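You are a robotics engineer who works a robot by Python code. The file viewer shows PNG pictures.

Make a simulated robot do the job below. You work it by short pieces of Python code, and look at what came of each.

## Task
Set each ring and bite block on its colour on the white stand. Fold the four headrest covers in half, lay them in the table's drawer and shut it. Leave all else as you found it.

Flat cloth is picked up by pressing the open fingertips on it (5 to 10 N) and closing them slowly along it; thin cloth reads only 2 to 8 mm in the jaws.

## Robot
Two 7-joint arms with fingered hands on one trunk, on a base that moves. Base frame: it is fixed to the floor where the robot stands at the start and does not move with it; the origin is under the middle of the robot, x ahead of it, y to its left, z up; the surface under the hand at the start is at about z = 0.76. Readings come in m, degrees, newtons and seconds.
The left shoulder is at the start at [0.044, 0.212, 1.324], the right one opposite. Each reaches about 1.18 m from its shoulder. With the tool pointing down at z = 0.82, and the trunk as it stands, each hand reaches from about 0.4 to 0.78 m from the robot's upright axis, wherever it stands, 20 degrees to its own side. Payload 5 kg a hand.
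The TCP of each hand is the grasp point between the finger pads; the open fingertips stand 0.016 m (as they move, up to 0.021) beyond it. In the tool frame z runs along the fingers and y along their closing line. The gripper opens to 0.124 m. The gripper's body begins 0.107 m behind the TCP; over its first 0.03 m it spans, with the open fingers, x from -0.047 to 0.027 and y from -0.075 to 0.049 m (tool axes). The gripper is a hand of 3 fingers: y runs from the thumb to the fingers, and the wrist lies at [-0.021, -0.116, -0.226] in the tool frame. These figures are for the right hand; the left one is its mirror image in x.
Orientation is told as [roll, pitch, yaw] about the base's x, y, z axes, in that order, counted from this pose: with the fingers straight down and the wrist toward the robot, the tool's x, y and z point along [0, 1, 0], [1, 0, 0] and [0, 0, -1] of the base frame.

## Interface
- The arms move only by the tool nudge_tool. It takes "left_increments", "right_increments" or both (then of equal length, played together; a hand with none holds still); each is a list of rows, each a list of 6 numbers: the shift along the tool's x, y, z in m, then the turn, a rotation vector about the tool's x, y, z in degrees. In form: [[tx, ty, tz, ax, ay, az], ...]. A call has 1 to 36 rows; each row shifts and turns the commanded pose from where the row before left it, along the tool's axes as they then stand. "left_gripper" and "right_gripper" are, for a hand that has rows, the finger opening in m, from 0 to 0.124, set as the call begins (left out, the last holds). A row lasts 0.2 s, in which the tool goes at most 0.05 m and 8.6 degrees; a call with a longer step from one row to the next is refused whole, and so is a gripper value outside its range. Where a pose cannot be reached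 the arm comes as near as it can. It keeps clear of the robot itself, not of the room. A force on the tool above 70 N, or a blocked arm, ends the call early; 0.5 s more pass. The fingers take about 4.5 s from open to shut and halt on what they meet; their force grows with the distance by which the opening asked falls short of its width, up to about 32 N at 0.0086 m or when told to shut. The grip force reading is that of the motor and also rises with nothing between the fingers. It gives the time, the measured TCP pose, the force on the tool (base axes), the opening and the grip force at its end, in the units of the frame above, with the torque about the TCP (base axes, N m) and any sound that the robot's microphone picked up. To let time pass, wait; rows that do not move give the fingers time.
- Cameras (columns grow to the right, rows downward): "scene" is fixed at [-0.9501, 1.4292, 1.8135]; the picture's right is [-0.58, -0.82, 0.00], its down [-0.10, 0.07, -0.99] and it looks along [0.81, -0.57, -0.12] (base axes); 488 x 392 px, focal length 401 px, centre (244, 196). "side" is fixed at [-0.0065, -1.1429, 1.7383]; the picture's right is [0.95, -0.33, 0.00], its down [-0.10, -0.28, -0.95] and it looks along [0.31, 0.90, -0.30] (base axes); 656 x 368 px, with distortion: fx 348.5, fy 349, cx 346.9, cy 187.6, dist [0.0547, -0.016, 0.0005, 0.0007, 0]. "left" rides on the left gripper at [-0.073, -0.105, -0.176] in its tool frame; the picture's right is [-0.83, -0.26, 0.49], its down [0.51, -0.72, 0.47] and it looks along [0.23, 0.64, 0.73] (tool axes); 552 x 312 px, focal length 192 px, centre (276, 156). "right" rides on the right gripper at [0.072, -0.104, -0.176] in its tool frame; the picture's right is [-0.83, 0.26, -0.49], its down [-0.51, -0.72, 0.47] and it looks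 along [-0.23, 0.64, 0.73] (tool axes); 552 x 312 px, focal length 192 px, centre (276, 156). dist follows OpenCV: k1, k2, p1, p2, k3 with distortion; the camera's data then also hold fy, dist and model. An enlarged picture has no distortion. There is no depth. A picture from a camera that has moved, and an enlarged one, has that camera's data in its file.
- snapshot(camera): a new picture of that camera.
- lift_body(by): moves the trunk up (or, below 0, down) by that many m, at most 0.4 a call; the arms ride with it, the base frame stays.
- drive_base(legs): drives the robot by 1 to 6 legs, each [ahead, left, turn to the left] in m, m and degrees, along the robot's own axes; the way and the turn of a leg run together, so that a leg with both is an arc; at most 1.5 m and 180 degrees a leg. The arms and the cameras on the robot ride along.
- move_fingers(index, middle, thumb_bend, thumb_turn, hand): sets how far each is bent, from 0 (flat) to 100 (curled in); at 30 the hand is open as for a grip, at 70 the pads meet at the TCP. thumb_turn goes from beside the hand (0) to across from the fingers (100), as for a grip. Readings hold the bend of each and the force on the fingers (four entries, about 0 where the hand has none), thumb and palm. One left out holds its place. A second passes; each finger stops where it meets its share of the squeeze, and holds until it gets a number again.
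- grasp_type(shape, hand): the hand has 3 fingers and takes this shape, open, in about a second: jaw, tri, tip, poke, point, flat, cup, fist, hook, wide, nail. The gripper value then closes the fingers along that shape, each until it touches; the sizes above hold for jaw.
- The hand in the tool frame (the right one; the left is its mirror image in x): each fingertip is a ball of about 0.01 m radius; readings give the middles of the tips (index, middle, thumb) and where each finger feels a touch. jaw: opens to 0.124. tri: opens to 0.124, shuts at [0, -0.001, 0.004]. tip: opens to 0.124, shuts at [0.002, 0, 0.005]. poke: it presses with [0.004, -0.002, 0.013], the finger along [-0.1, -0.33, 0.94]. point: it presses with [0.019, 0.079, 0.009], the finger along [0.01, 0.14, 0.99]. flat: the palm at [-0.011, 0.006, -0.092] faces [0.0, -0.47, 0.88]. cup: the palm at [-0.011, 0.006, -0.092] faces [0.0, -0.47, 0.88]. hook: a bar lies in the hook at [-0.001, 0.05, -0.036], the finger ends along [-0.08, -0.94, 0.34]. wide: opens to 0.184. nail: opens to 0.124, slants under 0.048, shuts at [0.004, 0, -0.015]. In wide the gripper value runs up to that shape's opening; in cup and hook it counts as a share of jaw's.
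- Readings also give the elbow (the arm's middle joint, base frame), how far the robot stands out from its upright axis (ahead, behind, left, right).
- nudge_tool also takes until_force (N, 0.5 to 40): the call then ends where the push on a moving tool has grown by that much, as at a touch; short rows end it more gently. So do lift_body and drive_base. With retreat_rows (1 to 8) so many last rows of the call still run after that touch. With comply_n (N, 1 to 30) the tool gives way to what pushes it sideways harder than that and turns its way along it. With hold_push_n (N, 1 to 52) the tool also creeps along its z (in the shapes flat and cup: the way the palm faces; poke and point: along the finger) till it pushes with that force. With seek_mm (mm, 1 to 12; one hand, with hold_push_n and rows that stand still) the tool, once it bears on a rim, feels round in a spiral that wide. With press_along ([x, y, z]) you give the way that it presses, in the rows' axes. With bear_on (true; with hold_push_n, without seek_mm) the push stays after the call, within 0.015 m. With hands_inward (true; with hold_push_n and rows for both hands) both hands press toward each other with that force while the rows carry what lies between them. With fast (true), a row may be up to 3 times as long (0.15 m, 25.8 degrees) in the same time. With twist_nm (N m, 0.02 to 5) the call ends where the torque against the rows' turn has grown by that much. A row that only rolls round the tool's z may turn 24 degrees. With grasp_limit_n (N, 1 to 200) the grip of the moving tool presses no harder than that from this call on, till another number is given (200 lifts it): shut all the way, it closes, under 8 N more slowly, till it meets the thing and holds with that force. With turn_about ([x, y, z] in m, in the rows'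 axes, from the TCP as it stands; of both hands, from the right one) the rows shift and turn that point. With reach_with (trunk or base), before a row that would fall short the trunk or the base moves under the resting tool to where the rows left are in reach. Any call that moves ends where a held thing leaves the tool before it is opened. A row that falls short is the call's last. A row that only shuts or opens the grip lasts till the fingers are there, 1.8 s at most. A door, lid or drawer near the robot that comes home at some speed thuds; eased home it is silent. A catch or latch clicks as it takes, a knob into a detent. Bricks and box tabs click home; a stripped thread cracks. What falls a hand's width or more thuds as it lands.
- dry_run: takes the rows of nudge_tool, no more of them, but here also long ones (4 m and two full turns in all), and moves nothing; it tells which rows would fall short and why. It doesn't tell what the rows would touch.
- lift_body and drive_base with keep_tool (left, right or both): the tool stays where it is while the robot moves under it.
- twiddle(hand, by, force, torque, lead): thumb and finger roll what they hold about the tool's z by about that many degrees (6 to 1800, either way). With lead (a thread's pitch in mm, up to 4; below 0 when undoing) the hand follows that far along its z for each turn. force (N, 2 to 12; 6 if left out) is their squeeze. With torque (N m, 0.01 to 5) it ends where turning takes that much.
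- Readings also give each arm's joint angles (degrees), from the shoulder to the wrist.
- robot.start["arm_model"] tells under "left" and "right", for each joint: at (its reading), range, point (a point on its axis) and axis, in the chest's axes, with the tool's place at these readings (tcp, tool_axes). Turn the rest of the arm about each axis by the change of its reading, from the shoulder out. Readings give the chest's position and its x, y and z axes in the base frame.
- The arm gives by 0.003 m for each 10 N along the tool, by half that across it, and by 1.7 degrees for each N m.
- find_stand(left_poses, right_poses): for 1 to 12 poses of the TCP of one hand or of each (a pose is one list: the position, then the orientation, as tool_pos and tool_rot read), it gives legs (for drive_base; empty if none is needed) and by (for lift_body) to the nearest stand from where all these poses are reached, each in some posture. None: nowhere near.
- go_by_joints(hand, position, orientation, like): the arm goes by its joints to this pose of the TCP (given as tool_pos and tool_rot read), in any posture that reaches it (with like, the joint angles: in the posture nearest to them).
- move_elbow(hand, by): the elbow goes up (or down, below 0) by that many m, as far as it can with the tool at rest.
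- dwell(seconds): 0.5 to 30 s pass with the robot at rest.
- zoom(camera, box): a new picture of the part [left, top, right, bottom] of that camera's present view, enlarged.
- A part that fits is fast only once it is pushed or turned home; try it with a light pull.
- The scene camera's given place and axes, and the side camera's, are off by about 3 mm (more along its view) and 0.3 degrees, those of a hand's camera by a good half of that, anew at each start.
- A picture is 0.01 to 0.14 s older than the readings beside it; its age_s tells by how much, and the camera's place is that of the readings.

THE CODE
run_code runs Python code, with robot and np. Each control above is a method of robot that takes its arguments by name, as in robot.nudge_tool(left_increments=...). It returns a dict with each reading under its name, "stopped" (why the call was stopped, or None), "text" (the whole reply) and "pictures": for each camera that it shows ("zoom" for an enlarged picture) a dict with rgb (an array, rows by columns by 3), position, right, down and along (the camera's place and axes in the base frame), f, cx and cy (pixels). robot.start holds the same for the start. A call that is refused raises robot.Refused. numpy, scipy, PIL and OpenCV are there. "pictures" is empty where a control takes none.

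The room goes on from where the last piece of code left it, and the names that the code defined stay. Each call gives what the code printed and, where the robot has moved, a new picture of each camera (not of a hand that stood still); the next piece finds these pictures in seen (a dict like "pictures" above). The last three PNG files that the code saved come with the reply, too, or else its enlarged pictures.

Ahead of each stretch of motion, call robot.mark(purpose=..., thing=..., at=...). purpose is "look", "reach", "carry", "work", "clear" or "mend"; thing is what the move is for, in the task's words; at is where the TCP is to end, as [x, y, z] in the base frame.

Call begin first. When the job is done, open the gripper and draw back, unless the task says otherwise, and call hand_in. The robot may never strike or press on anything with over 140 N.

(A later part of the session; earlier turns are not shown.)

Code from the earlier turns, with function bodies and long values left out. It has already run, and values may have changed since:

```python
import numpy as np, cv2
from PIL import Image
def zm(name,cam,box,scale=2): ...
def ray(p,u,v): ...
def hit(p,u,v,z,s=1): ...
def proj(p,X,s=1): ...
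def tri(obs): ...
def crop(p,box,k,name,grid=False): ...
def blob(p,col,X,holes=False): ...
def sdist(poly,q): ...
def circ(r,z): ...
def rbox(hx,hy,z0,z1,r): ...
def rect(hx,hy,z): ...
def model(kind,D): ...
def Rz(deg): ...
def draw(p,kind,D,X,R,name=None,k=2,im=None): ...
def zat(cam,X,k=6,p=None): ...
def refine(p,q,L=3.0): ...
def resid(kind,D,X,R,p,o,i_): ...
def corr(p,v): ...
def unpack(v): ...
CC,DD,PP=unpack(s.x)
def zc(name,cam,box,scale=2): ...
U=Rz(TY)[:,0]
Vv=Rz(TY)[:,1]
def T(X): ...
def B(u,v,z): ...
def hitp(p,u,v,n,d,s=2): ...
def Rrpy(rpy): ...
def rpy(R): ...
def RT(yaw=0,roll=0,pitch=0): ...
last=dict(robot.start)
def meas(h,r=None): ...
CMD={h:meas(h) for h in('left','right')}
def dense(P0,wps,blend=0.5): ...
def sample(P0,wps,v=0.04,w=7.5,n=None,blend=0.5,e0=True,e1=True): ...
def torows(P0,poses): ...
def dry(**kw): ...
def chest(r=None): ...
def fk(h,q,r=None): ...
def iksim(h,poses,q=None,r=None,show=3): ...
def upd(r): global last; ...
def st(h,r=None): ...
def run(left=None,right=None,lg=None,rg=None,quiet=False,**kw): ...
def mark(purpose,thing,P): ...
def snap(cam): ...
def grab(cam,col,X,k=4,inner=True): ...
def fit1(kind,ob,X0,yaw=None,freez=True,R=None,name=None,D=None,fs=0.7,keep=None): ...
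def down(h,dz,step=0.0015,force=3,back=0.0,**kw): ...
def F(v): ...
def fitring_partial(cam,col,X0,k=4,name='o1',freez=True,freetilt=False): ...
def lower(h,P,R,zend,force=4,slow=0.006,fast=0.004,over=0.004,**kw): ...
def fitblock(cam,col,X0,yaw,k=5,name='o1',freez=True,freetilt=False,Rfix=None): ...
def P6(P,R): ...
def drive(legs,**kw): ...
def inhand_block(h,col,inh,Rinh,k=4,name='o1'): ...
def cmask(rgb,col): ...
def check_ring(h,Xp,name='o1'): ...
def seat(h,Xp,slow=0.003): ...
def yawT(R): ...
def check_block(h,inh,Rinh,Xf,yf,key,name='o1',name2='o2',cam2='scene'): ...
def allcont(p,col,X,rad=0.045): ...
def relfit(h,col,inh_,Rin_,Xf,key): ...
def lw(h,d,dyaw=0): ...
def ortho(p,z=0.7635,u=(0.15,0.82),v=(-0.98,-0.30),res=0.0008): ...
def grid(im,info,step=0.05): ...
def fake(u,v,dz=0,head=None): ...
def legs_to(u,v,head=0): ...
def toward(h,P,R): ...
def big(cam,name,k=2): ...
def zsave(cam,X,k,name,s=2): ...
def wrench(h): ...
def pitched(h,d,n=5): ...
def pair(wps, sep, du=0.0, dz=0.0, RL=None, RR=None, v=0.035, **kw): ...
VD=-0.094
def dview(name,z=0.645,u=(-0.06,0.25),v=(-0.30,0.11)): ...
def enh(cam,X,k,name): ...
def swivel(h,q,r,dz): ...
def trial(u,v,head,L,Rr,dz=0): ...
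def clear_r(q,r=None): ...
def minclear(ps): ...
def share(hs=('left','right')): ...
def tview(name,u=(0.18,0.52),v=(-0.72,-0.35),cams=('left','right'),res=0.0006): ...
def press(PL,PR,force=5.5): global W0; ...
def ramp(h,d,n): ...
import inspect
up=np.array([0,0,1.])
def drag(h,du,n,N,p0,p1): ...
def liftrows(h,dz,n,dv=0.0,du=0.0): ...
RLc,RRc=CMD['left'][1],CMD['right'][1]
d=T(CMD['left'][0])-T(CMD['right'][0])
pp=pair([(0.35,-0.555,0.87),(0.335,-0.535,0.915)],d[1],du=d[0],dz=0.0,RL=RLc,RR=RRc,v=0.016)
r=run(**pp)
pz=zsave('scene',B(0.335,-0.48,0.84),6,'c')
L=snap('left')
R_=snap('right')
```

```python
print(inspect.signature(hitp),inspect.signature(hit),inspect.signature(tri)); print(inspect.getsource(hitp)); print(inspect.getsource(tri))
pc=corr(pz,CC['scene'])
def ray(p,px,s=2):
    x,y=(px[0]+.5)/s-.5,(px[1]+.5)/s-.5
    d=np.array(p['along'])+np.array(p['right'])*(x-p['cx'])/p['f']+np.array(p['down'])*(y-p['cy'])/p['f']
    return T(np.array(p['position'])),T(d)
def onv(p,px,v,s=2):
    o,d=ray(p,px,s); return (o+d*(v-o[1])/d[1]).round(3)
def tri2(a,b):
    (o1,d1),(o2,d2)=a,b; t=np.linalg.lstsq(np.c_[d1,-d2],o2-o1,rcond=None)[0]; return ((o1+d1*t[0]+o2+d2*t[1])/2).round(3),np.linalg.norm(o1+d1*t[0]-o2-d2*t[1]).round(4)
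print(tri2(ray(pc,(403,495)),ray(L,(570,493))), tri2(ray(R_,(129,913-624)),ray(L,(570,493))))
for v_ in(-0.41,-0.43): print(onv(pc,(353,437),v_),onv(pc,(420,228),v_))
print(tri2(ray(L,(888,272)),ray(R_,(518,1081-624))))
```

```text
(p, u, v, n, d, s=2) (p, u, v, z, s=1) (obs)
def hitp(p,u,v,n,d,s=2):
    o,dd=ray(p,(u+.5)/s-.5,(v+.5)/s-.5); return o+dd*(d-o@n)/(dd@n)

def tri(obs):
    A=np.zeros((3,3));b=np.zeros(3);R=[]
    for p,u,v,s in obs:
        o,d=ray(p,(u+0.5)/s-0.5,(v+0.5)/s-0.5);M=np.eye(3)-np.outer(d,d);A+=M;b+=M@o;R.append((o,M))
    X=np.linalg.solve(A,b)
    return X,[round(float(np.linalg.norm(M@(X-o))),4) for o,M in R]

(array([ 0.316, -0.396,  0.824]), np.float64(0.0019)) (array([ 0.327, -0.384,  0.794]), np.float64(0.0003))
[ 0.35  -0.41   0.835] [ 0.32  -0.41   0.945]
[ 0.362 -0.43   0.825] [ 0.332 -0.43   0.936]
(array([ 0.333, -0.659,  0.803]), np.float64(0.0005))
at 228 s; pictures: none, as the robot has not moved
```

```python
ray2=ray
def ray(p,u,v):
    x,y=(u-p['cx'])/p['f'],(v-p['cy'])/p.get('fy',p['f'])
    if p.get('dist') is not None and np.any(p['dist']):
        K=np.array([[p['f'],0,p['cx']],[0,p.get('fy',p['f']),p['cy']],[0,0,1.]])
        x,y=cv2.undistortPoints(np.array([[[u,v]]],float),K,np.array(p['dist'],float))[0,0]
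    d=np.array(p['along'])+np.array(p['right'])*x+np.array(p['down'])*y
    return np.array(p['position'],float),d/np.linalg.norm(d)
def onv(p,px,v,s=2):
    o,d=ray2(p,px,s); return (o+d*(v-o[1])/d[1]).round(3)
VM=VD-0.007
RL0,RR0=RT(-6),RT(0)
car=pair([(0.31,-0.40,0.92),(0.26,VM-0.03,0.915),(0.165,VM,0.90,-4),(0.155,VM,0.775,-12)],0.181,du=0.0,RL=RL0,RR=RR0,v=0.032)
print(len(car['left']),dry(**car)['text'])
sv=dict(CMD); CMD.update({h:car[h][-1] for h in car})
# the pitch in pair() is counted from the pose at the start
lay=pair([(0.152,VM,0.745,-1),(0.125,VM,0.718,-2),(0.09,VM,0.69,-3),(0.058,VM,0.673,-4)],0.181,RL=CMD['left'][1],RR=CMD['right'][1],v=0.016)
CMD.update(sv)
print(len(lay['left']),dry(left=car['left'][::2]+lay['left'],right=car['right'][::2]+lay['right'])['text']); print(rpy(lay['left'][-1][1]))
```

```text
21 every row is in reach
left fingertips at the last pose, as now bent (base frame): [[0.166, -0.005, 0.771], [0.168, 0.018, 0.772], [0.146, 0.003, 0.768]]
right fingertips at the last pose, as now bent (base frame): [[0.18, -0.168, 0.773], [0.181, -0.192, 0.773], [0.162, -0.178, 0.771]]
12 every row is in reach
left fingertips at the last pose, as now bent (base frame): [[0.069, -0.014, 0.67], [0.071, 0.009, 0.671], [0.049, -0.006, 0.665]]
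right fingertips at the last pose, as now bent (base frame): [[0.084, -0.177, 0.672], [0.084, -0.201, 0.671], [0.066, -0.187, 0.669]]
[  1.7168 -15.91    -1.0399]
at 228 s; pictures: scene, side
```

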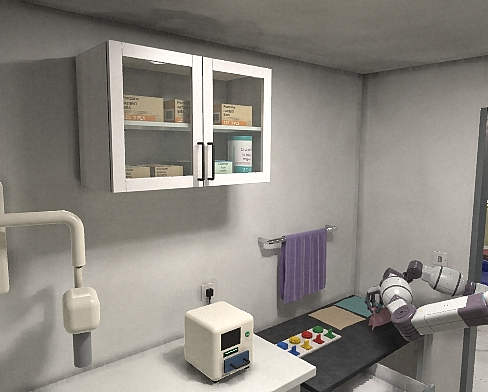

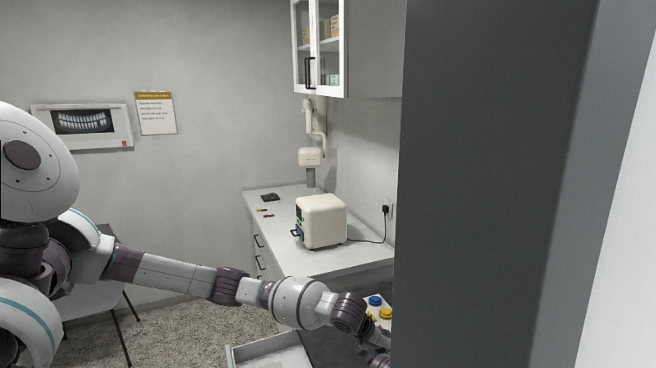

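```python
mark('carry','pink headrest cover',B(0.058,VM,0.673))
r=run(**car)
zsave('scene',B(0.12,VM,0.72),5,'c'); zsave('side',B(0.1,VM,0.72),3,'a'); L=snap('left');R_=snap('right')
def both(name):
    global L,R_
    L=snap('left');R_=snap('right')
    Image.fromarray(np.vstack([cv2.resize(L['rgb'],None,fx=2,fy=2,interpolation=cv2.INTER_CUBIC),cv2.resize(R_['rgb'],None,fx=2,fy=2,interpolation=cv2.INTER_CUBIC)])).save(name+'.png')
both('b')
```

```text
left T [ 0.1573 -0.0104  0.7737] rpy [  0.9 -11.9  -6. ] w 0.0027 grip 10.0 F [0.1, 0.5, -0.5] ff [0.0, 0.0, 0.0, 0.0, 0.1, 0.1] elb [-0.33  0.3   1.07] q [41.5, 56.2, -52.3, 108.7, 12.0, -45.9, 57.2]
   err [ 0.0023  0.0001 -0.0013]
right T [ 0.1545 -0.1913  0.775 ] rpy [  0.1 -12.1  -0. ] w 0.0027 grip 9.5 F [-0.2, 0.8, 0.0] ff [0.0, 0.1, 0.1, 0.0, 0.0, 0.0] elb [-0.22 -0.6   0.92] q [46.6, 14.9, -60.9, 99.8, -11.1, -77.5, 64.3]
   err [-0.0005  0.0002  0.    ]
t 232.9 stopped None ["left joints allow a turn about the tool's z of: [40.0, -40.0]", "right joints allow a turn about the tool's z of: [90.0, -250.0]"]
at 233 s; pictures: scene, right, left, side, c.png, a.png, b.png
```

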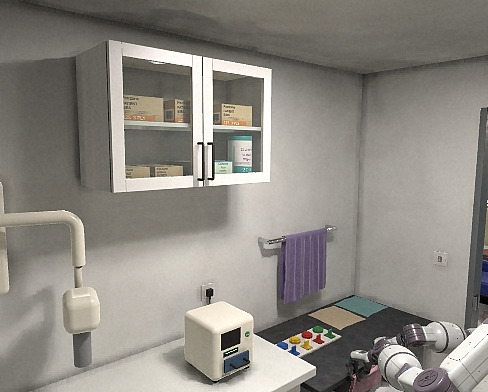

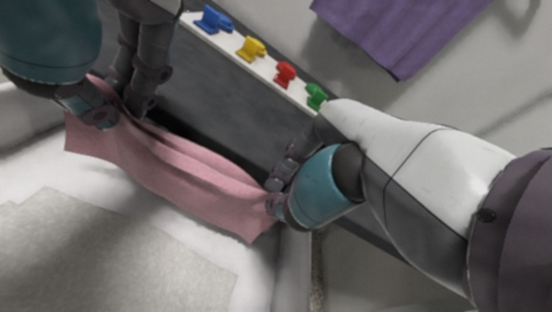

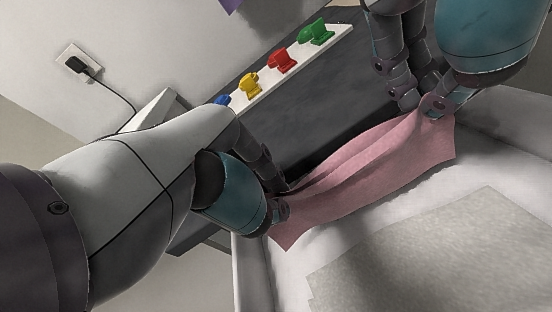

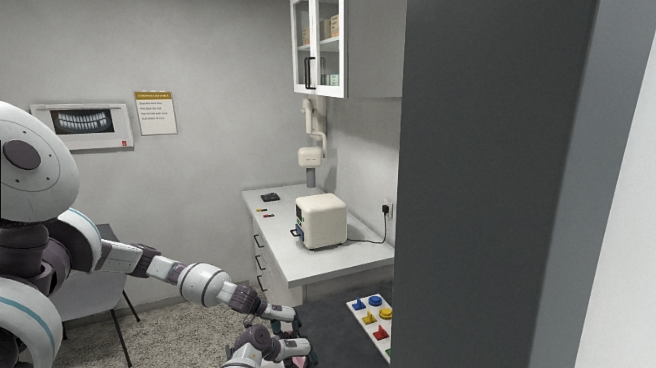

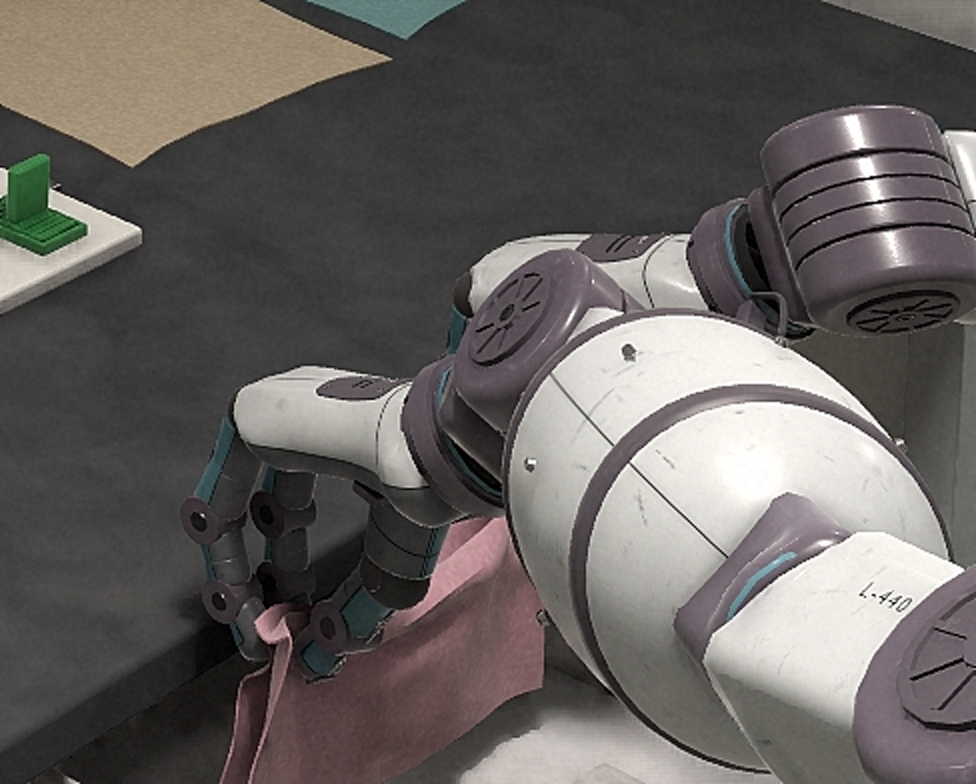

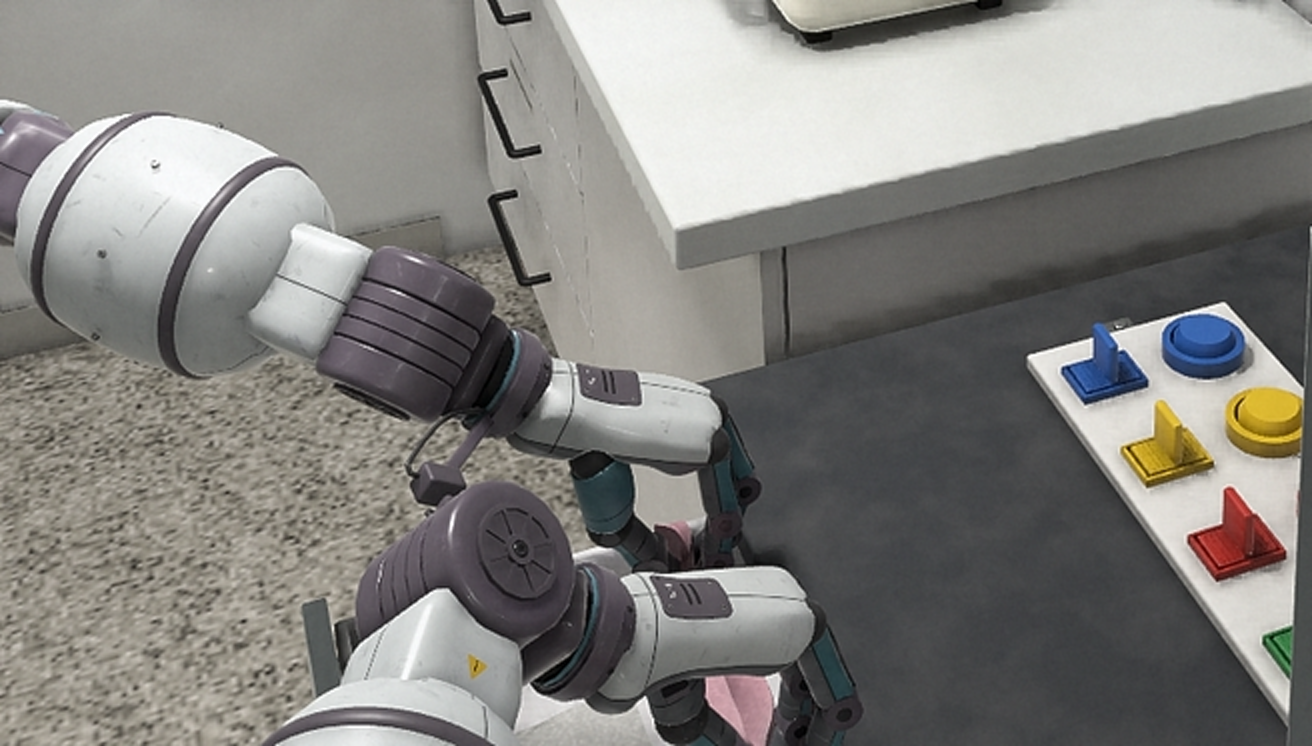

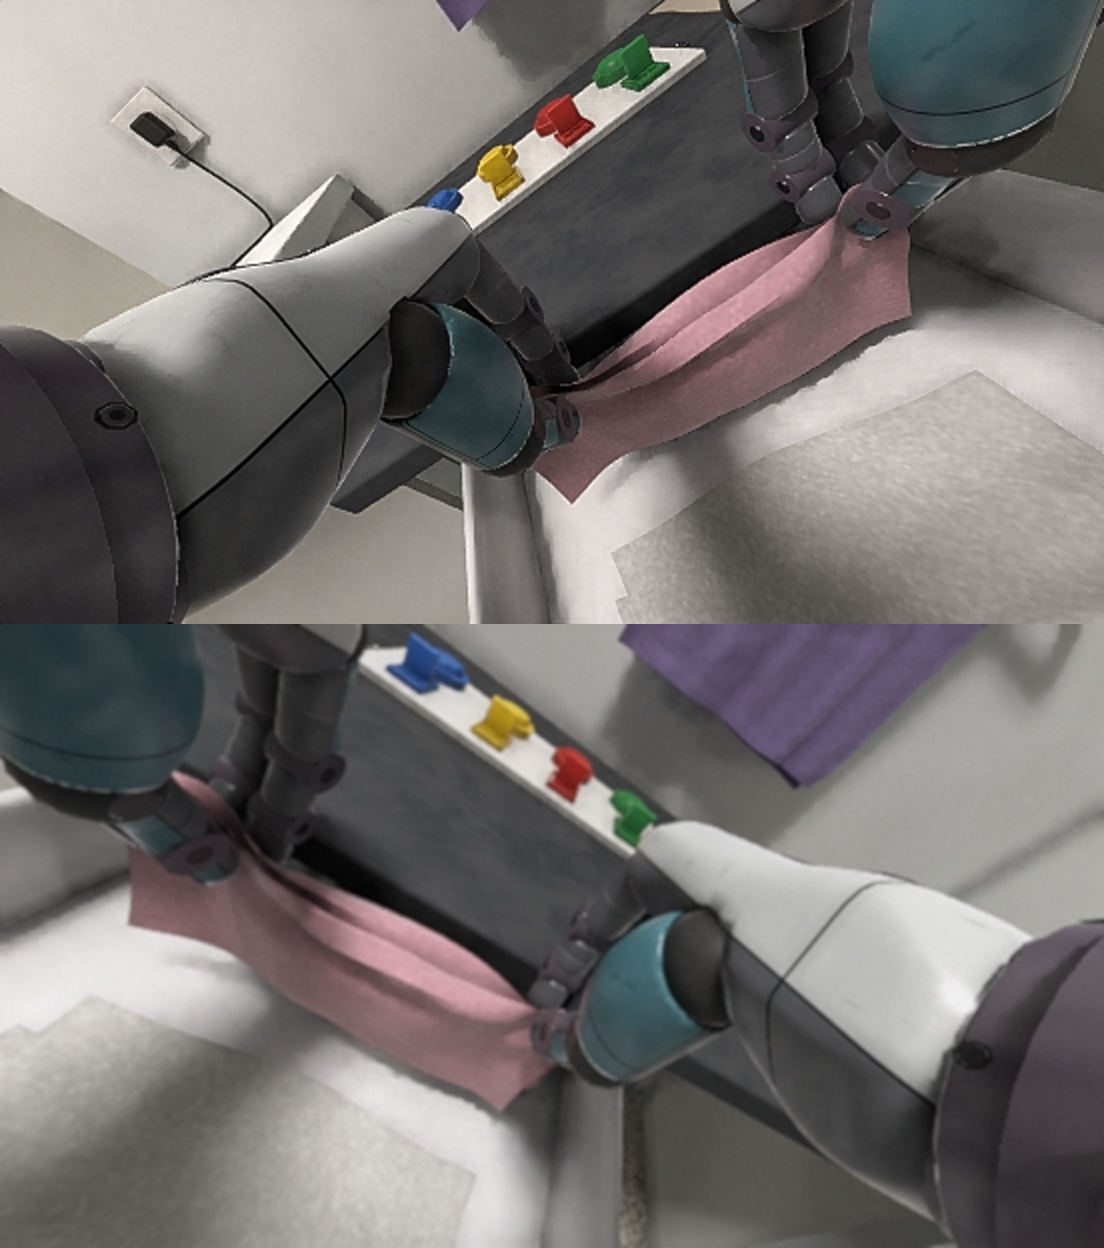

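```python
lay=pair([(0.148,VM,0.747,-1),(0.122,VM,0.718,-2),(0.088,VM,0.69,-3),(0.058,VM,0.673,-4)],0.181,RL=CMD['left'][1],RR=CMD['right'][1],v=0.016)
r=run(**lay)
zsave('side',B(0.05,VM,0.70),3,'a'); both('b')
```

```text
left T [ 0.0597 -0.0102  0.6708] rpy [  1.6 -15.7  -6.4] w 0.0027 grip 9.6 F [0.2, 0.7, -0.6] ff [0.0, 0.0, 0.0, 0.0, 0.0, 0.1] elb [-0.42  0.29  1.03] q [22.5, 54.2, -47.1, 108.3, -13.4, -38.5, 70.9]
   err [ 0.0017  0.0003 -0.0022]
right T [ 0.0583 -0.1912  0.6731] rpy [  0.3 -15.8  -0.1] w 0.0027 grip 10.0 F [0.5, 0.6, 0.2] ff [0.0, 0.1, 0.1, 0.0, 0.1, 0.1] elb [-0.3  -0.61  0.89] q [36.0, 17.0, -67.0, 99.1, -26.9, -72.0, 75.1]
   err [0.0003 0.0003 0.0001]
t 236.1 stopped None ["left joints allow a turn about the tool's z of: [290.0, -40.0]", "right joints allow a turn about the tool's z of: [130.0, -110.0]"]
at 236 s; pictures: scene, right, left, side, a.png, b.png
```

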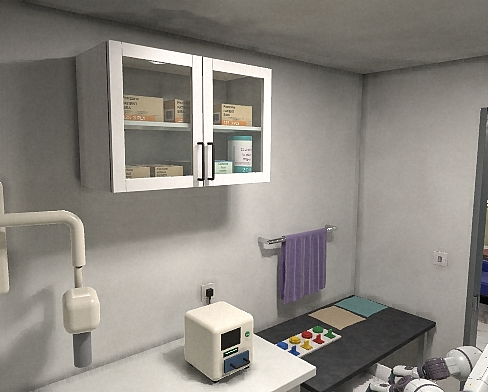

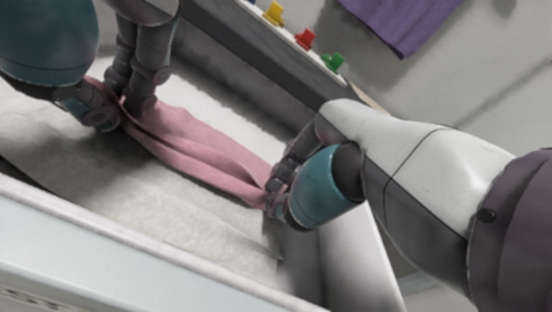

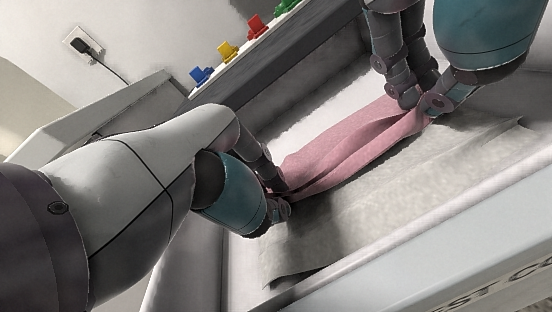

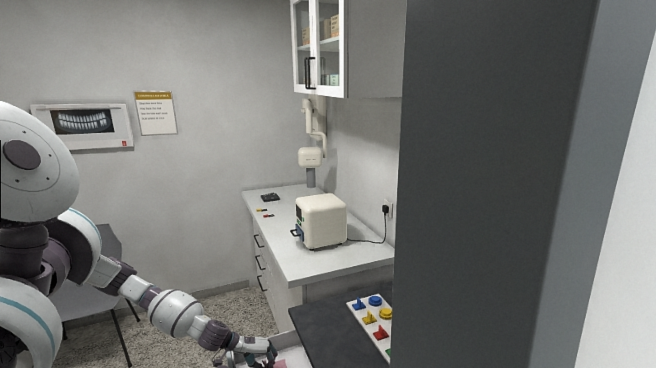

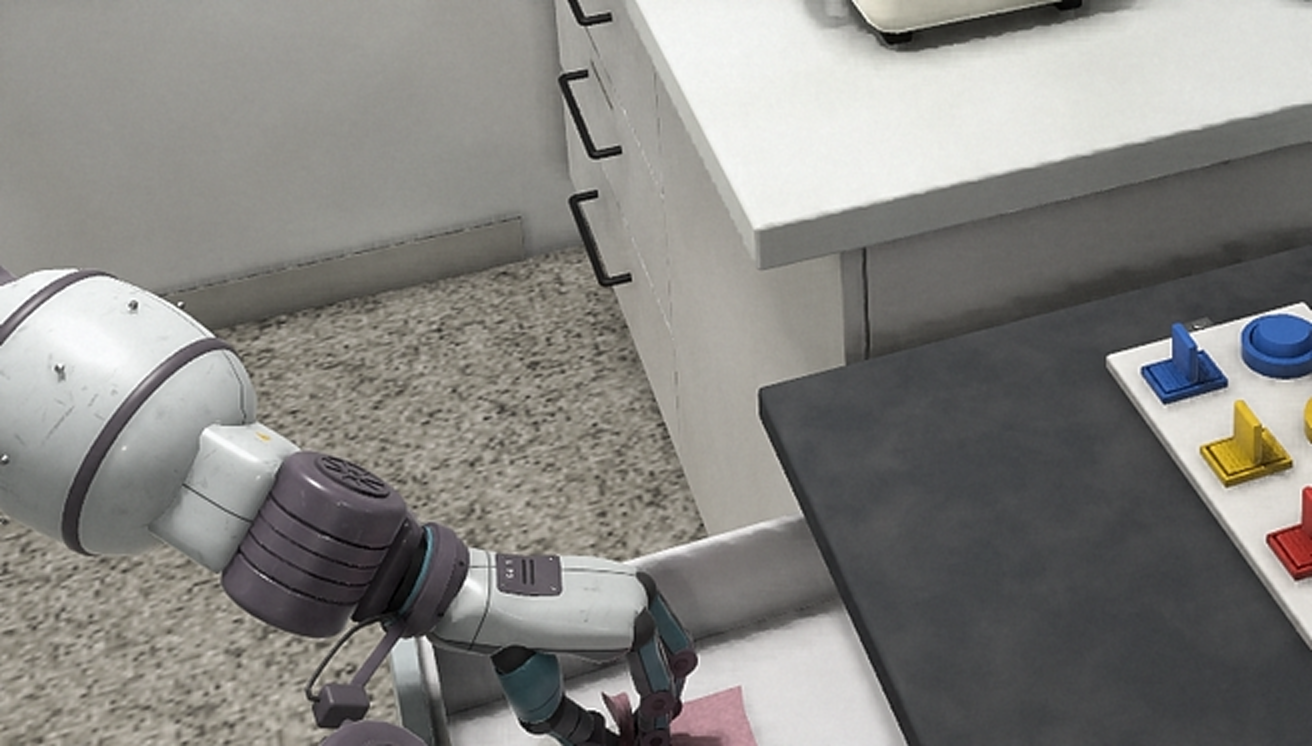

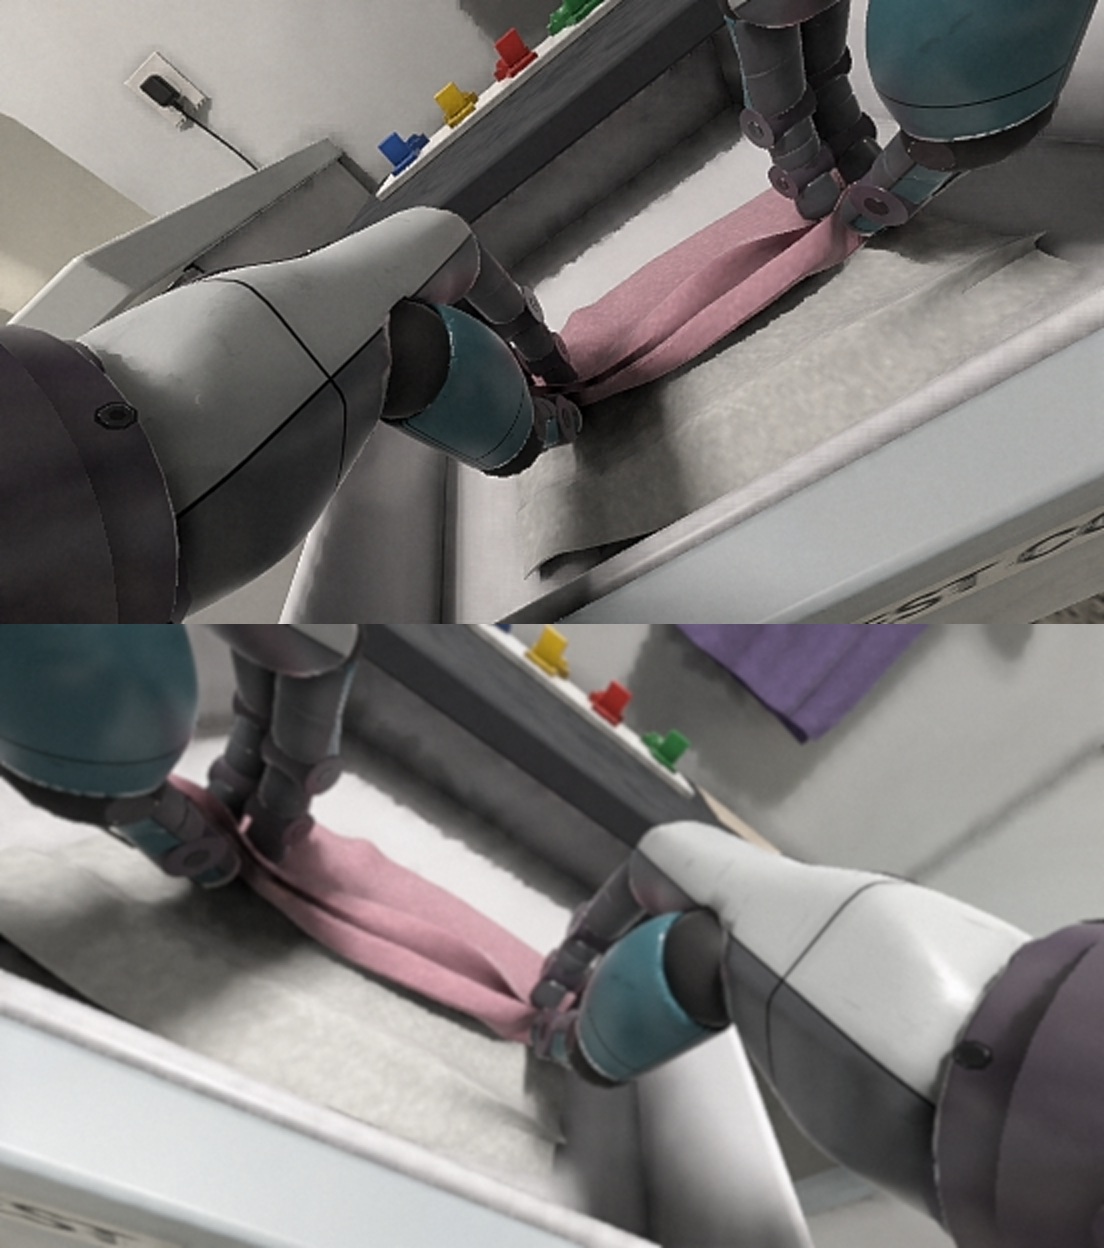

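```python
mark('clear','pink headrest cover',B(0.09,VM,0.86))
rel={h:sample(CMD[h],[(CMD[h][0]-0.007*U,CMD[h][1])],n=6) for h in CMD}
r=run(**rel,lg=0.03,rg=0.03)
zsave('side',B(0.05,VM,0.70),3,'a'); both('b')
```

```text
left T [ 0.0531 -0.0108  0.6713] rpy [  1.7 -15.7  -6.4] w 0.0281 grip 0.1 F [0.0, 0.5, -0.5] ff [0.1, 0.0, 0.0, 0.0, 0.0, 0.0] elb [-0.43  0.29  1.03] q [21.6, 54.5, -46.7, 109.0, -14.0, -38.8, 71.2]
   err [ 0.0021 -0.0003 -0.0017]
right T [ 0.051  -0.1917  0.6728] rpy [  0.3 -15.8  -0.1] w 0.0308 grip 0.0 F [0.4, 0.8, -0.1] ff [0.1, 0.1, 0.0, 0.0, 0.0, 0.0] elb [-0.31 -0.62  0.88] q [35.4, 17.2, -67.1, 99.8, -27.4, -72.3, 75.2]
   err [ 0.     -0.0002 -0.0002]
t 238.3 stopped None ["left joints allow a turn about the tool's z of: [290.0, -40.0]", "right joints allow a turn about the tool's z of: [130.0, -110.0]"]
at 238 s; pictures: scene, right, left, side, a.png, b.png
```

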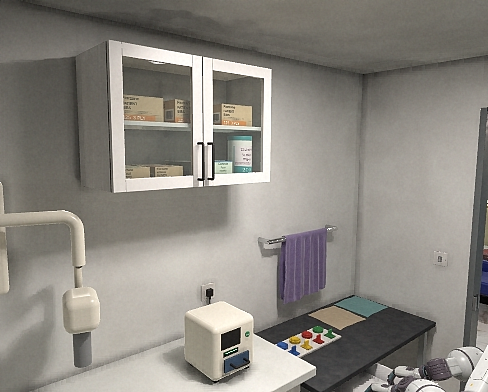

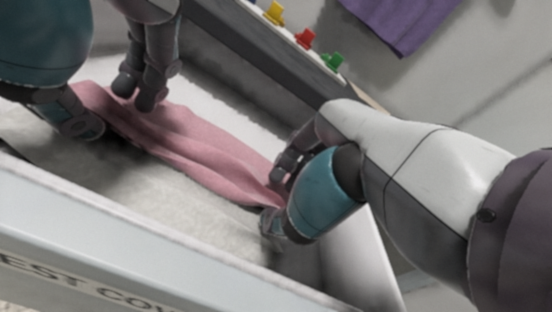

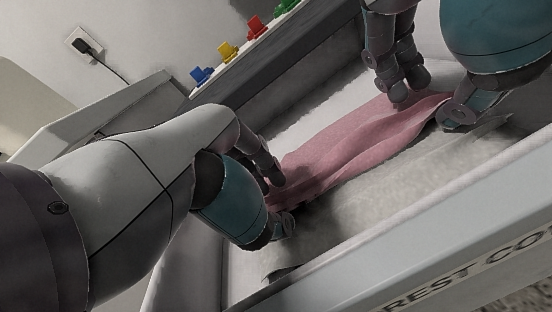

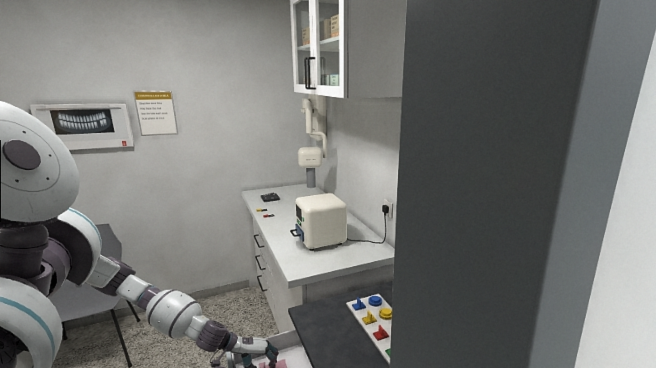

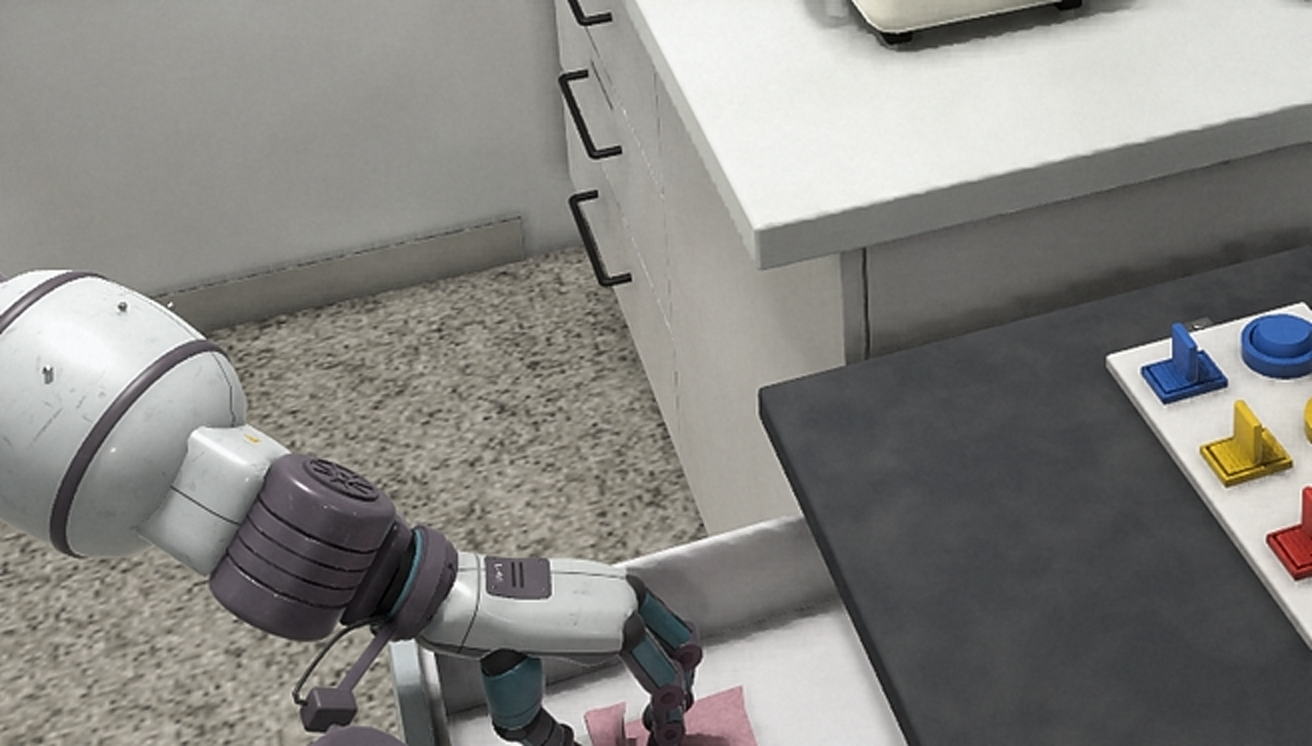

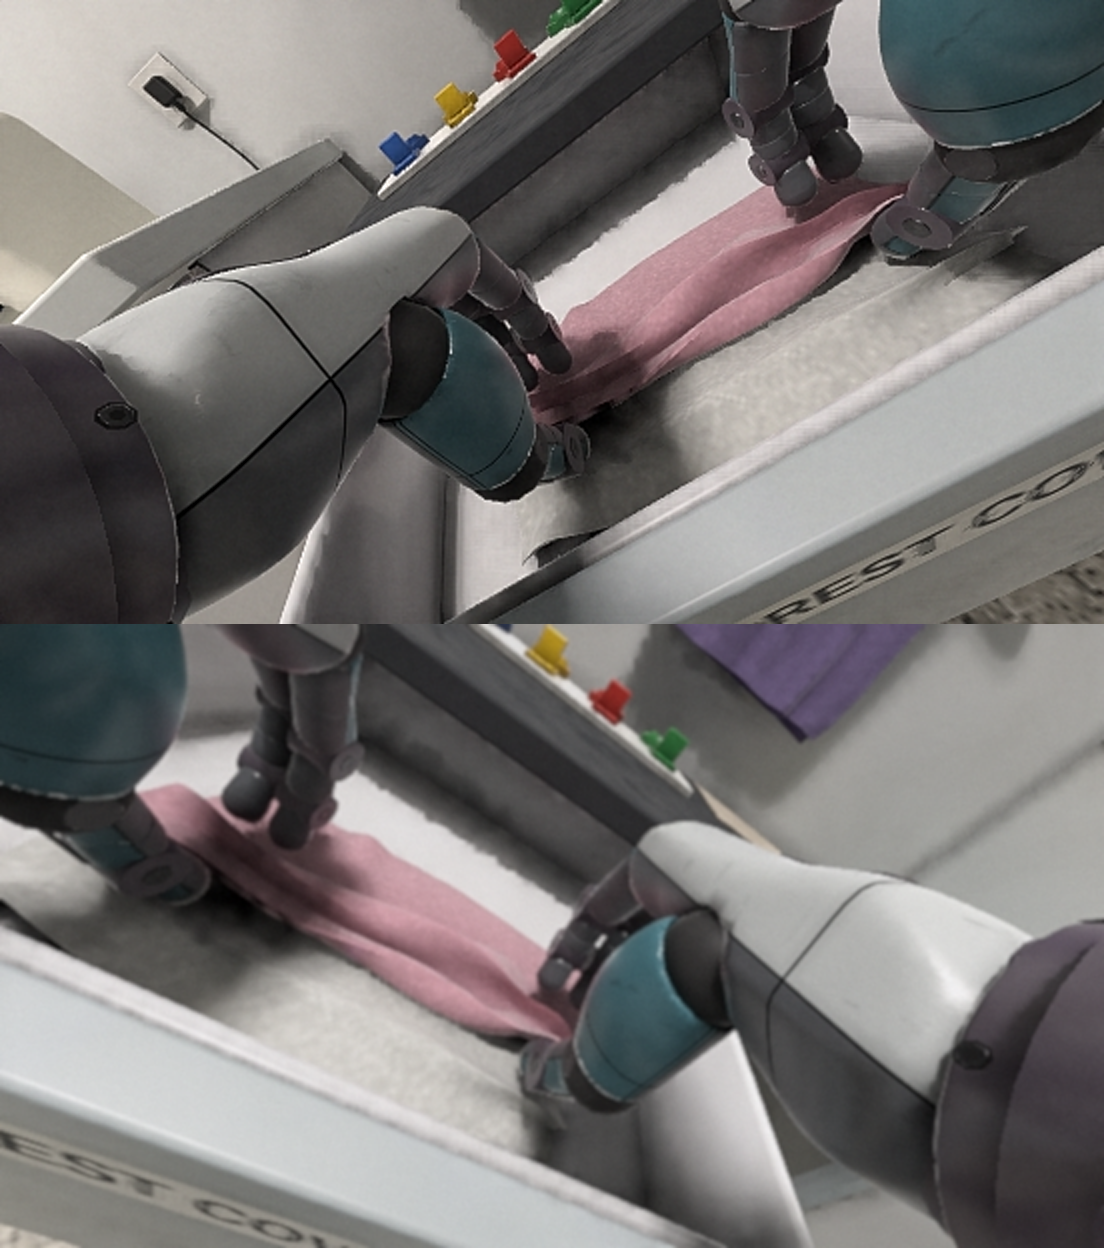

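```python
d=T(CMD['left'][0])-T(CMD['right'][0])
pp=pair([(0.036,VM,0.684,11),(0.036,VM,0.72,14),(0.07,VM-0.01,0.80,16),(0.11,VM-0.04,0.85,16)],0.186,RL=CMD['left'][1],RR=CMD['right'][1],v=0.02)
print(len(pp['left']),dry(**pp)['text'][:60])
r=run(**pp)
dview('a'); both('b'); zsave('side',B(0.05,VM,0.70),3,'c');
```

```text
13 every row is in reach
left fingertips at the last pose, as n
left T [ 0.1111 -0.0481  0.8487] rpy [-0.   0.1 -6. ] w 0.0281 grip 0.0 F [0.0, -0.2, -0.3] ff [0.1, 0.0, 0.1, 0.0, 0.0, 0.1] elb [-0.31  0.31  1.09] q [48.2, 57.2, -51.4, 118.5, 30.3, -64.5, 50.5]
   err [ 0.0011 -0.0001 -0.0013]
right T [ 0.1094 -0.2341  0.8498] rpy [0.1 0.2 0.1] w 0.0308 grip 0.0 F [-0.3, 0.2, -0.3] ff [0.0, 0.1, 0.1, 0.1, 0.0, 0.0] elb [-0.21 -0.62  0.93] q [47.5, 17.5, -53.3, 111.5, 4.5, -93.3, 55.8]
   err [-0.0006 -0.0001 -0.0002]
t 241.4 stopped None ["left joints allow a turn about the tool's z of: [220.0, -50.0]", "right joints allow a turn about the tool's z of: [50.0, -250.0]"]
at 241 s; pictures: scene, right, left, side, a.png, b.png, c.png
```

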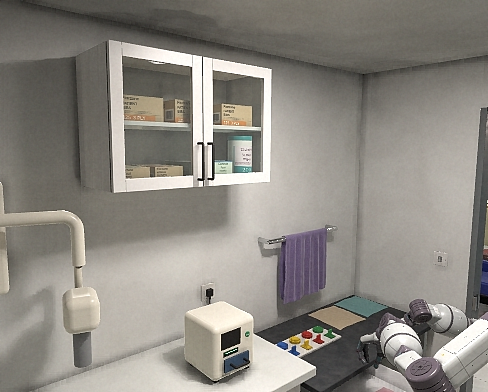

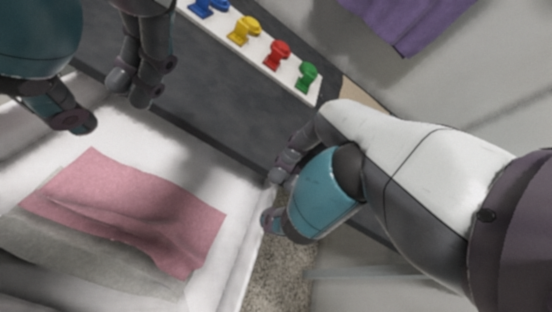

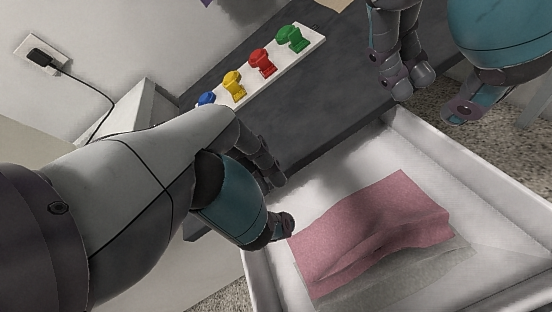

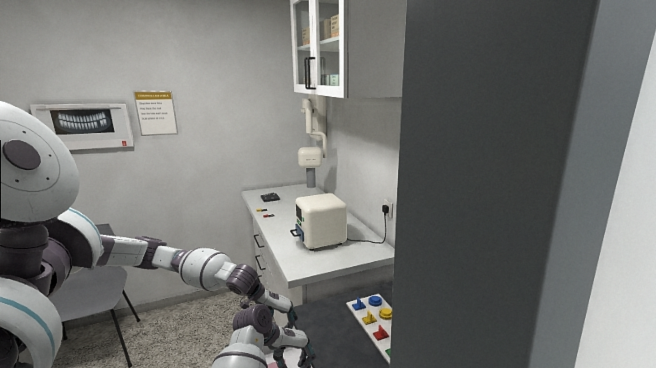

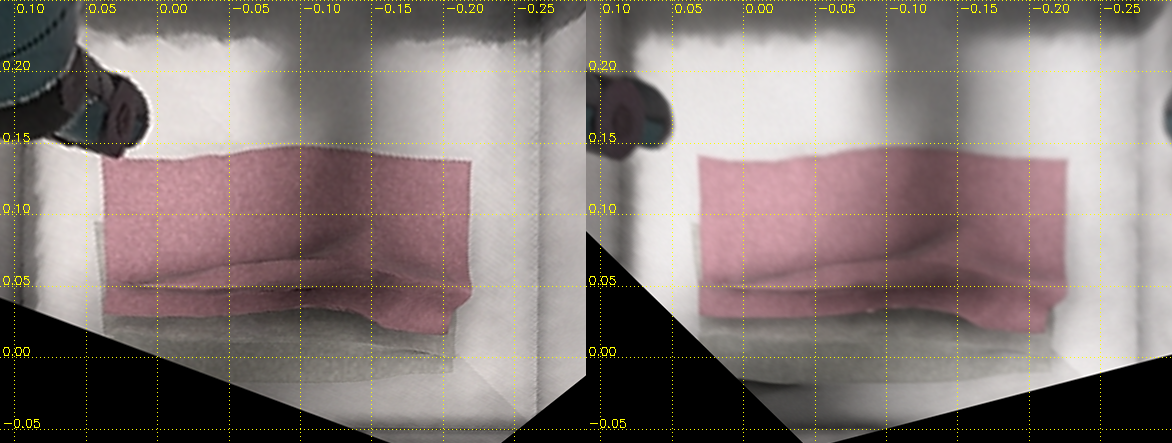

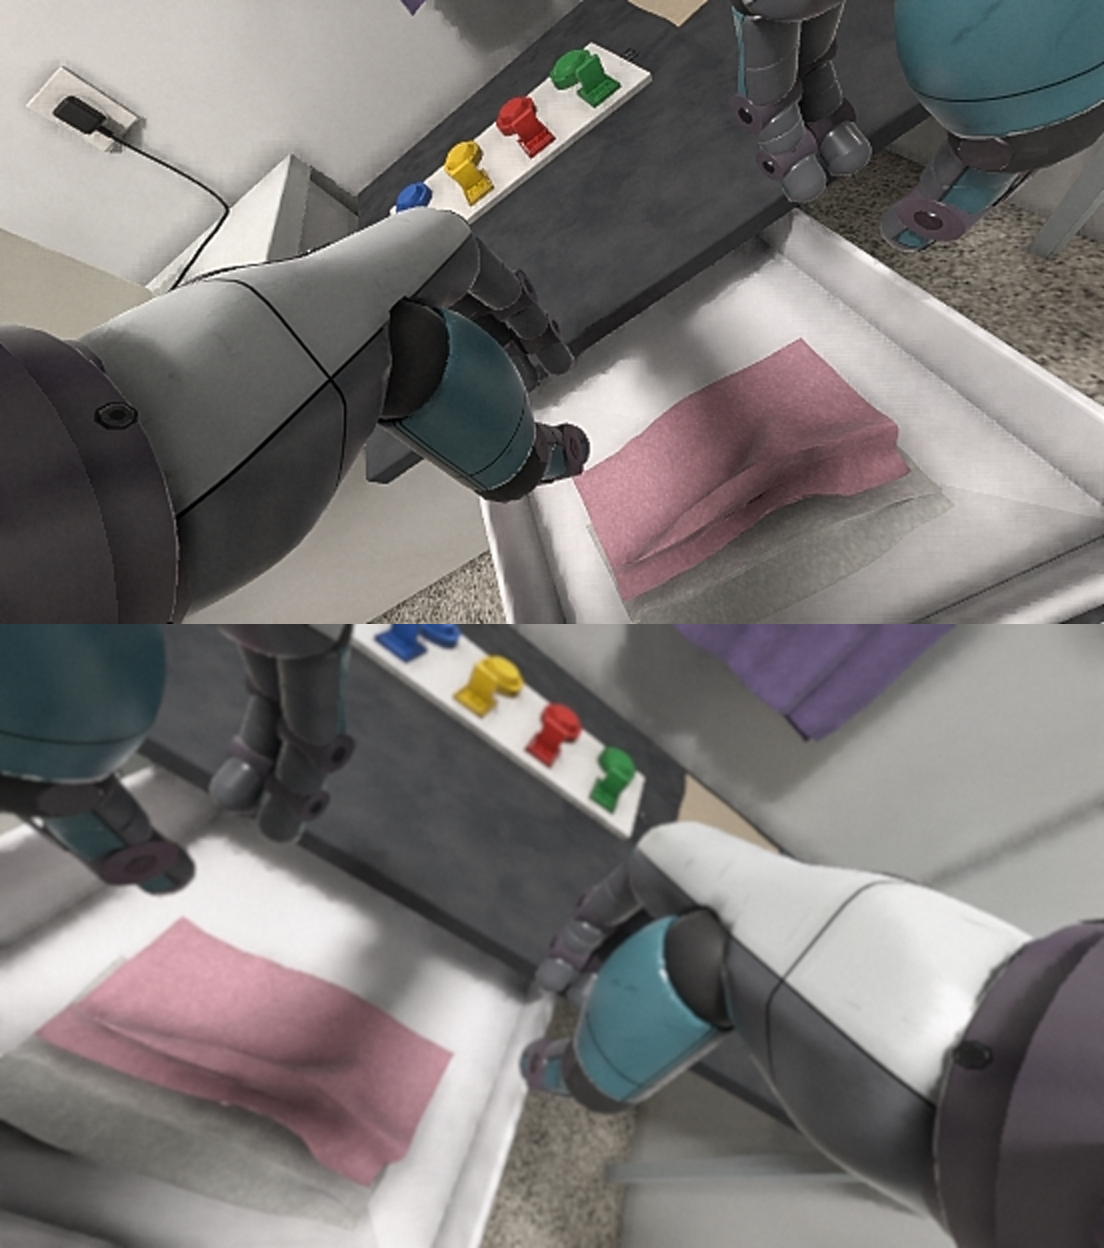

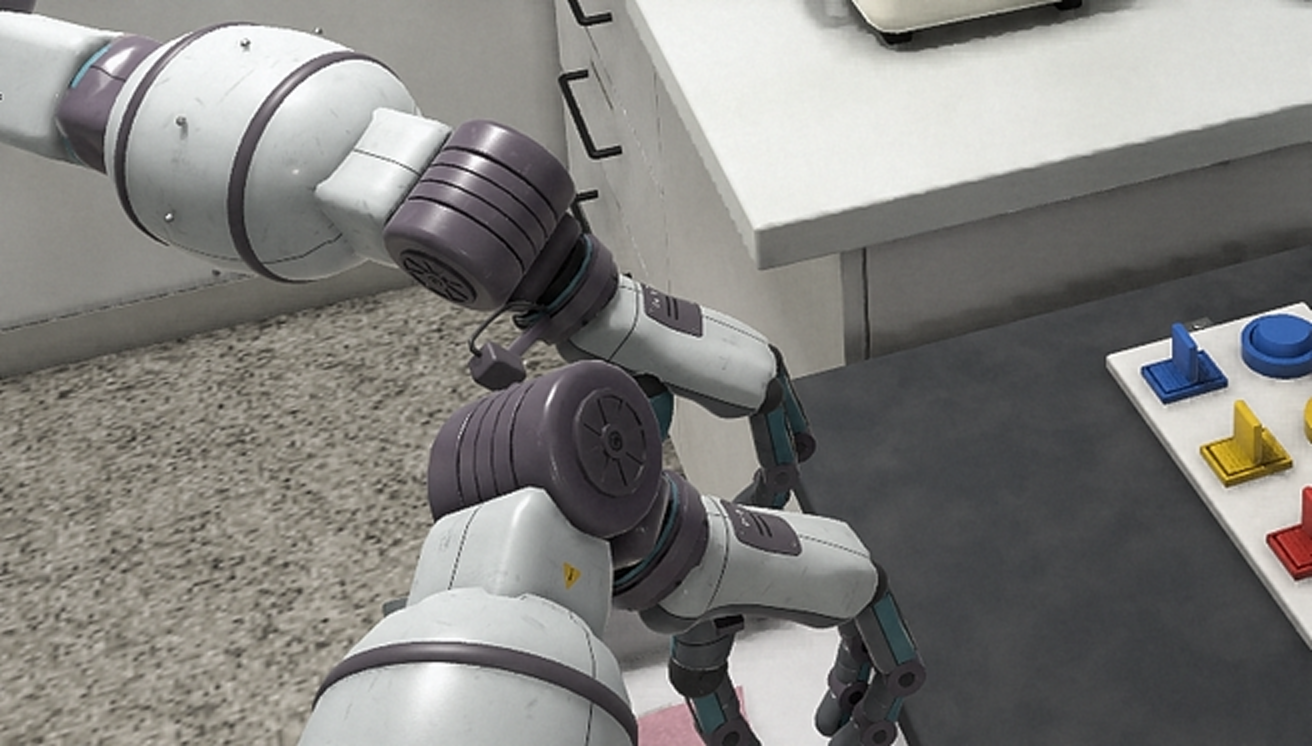

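```python
zsave('left',B(0.08,-0.19,0.65),4,'a'); zsave('right',B(0.08,0.0,0.65),4,'b'); zsave('left',B(0.08,0.0,0.65),4,'c');
print(last['text'])
```

```text
clock: 241.4
left_tool_pos: [0.115, -0.0378, 0.8487]
left_tool_rot: [0.0, 0.1, -0.8]
left_ft_force: [0.0, -0.2, -0.3]
left_wrist_torque: [0.03, -0.01, 0.02]
left_width: 0.0281
left_grip_force: 0.0
left_shape: jaw
left_bend: [60.0, 60.0, 61.0, 100.0]
left_finger forces: [0.1, 0.0, 0.1, 0.0, 0.0, 0.1]
left_fingertips: [[-0.0092, 0.0241, 0.0051], [0.0161, 0.0261, 0.0054], [-0.0001, -0.026, 0.0047]]
left_joint angles: [48.2, 57.2, -51.4, 118.5, 30.3, -64.5, 50.5]
left_elbow: [-0.334, 0.2759, 1.0929]
right_tool_pos: [0.1302, -0.2232, 0.8498]
right_tool_rot: [0.1, 0.2, 5.3]
right_ft_force: [-0.3, 0.2, -0.3]
right_wrist_torque: [-0.02, -0.06, -0.02]
right_width: 0.0308
right_grip_force: 0.0
right_shape: jaw
right_bend: [60.0, 60.0, 60.0, 100.0]
right_finger forces: [0.0, 0.1, 0.1, 0.1, 0.0, 0.0]
right_fingertips: [[0.0076, 0.0249, 0.0039], [-0.016, 0.0243, 0.0049], [-0.001, -0.0265, 0.003]]
right_joint angles: [47.5, 17.5, -53.3, 111.5, 4.5, -93.3, 55.8]
right_elbow: [-0.155, -0.638, 0.932]
left joints allow a turn about the tool's z of: [220.0, -50.0]
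right joints allow a turn about the tool's z of: [50.0, -250.0]
trunk travel left (down, up): [-0.511, 0.053]
robot x, y, heading: [-0.4815, -0.3418, 5.6]
stands out: [0.7, 0.26, 0.69, 0.41]
chest position: [-0.4547, -0.3379, 1.3317]
chest axes: [[0.9473, 0.0949, -0.3059], [-0.0997, 0.995, 0.0], [0.3044, 0.0305, 0.9521]]
at 241 s; pictures: a.png, b.png, c.png
```

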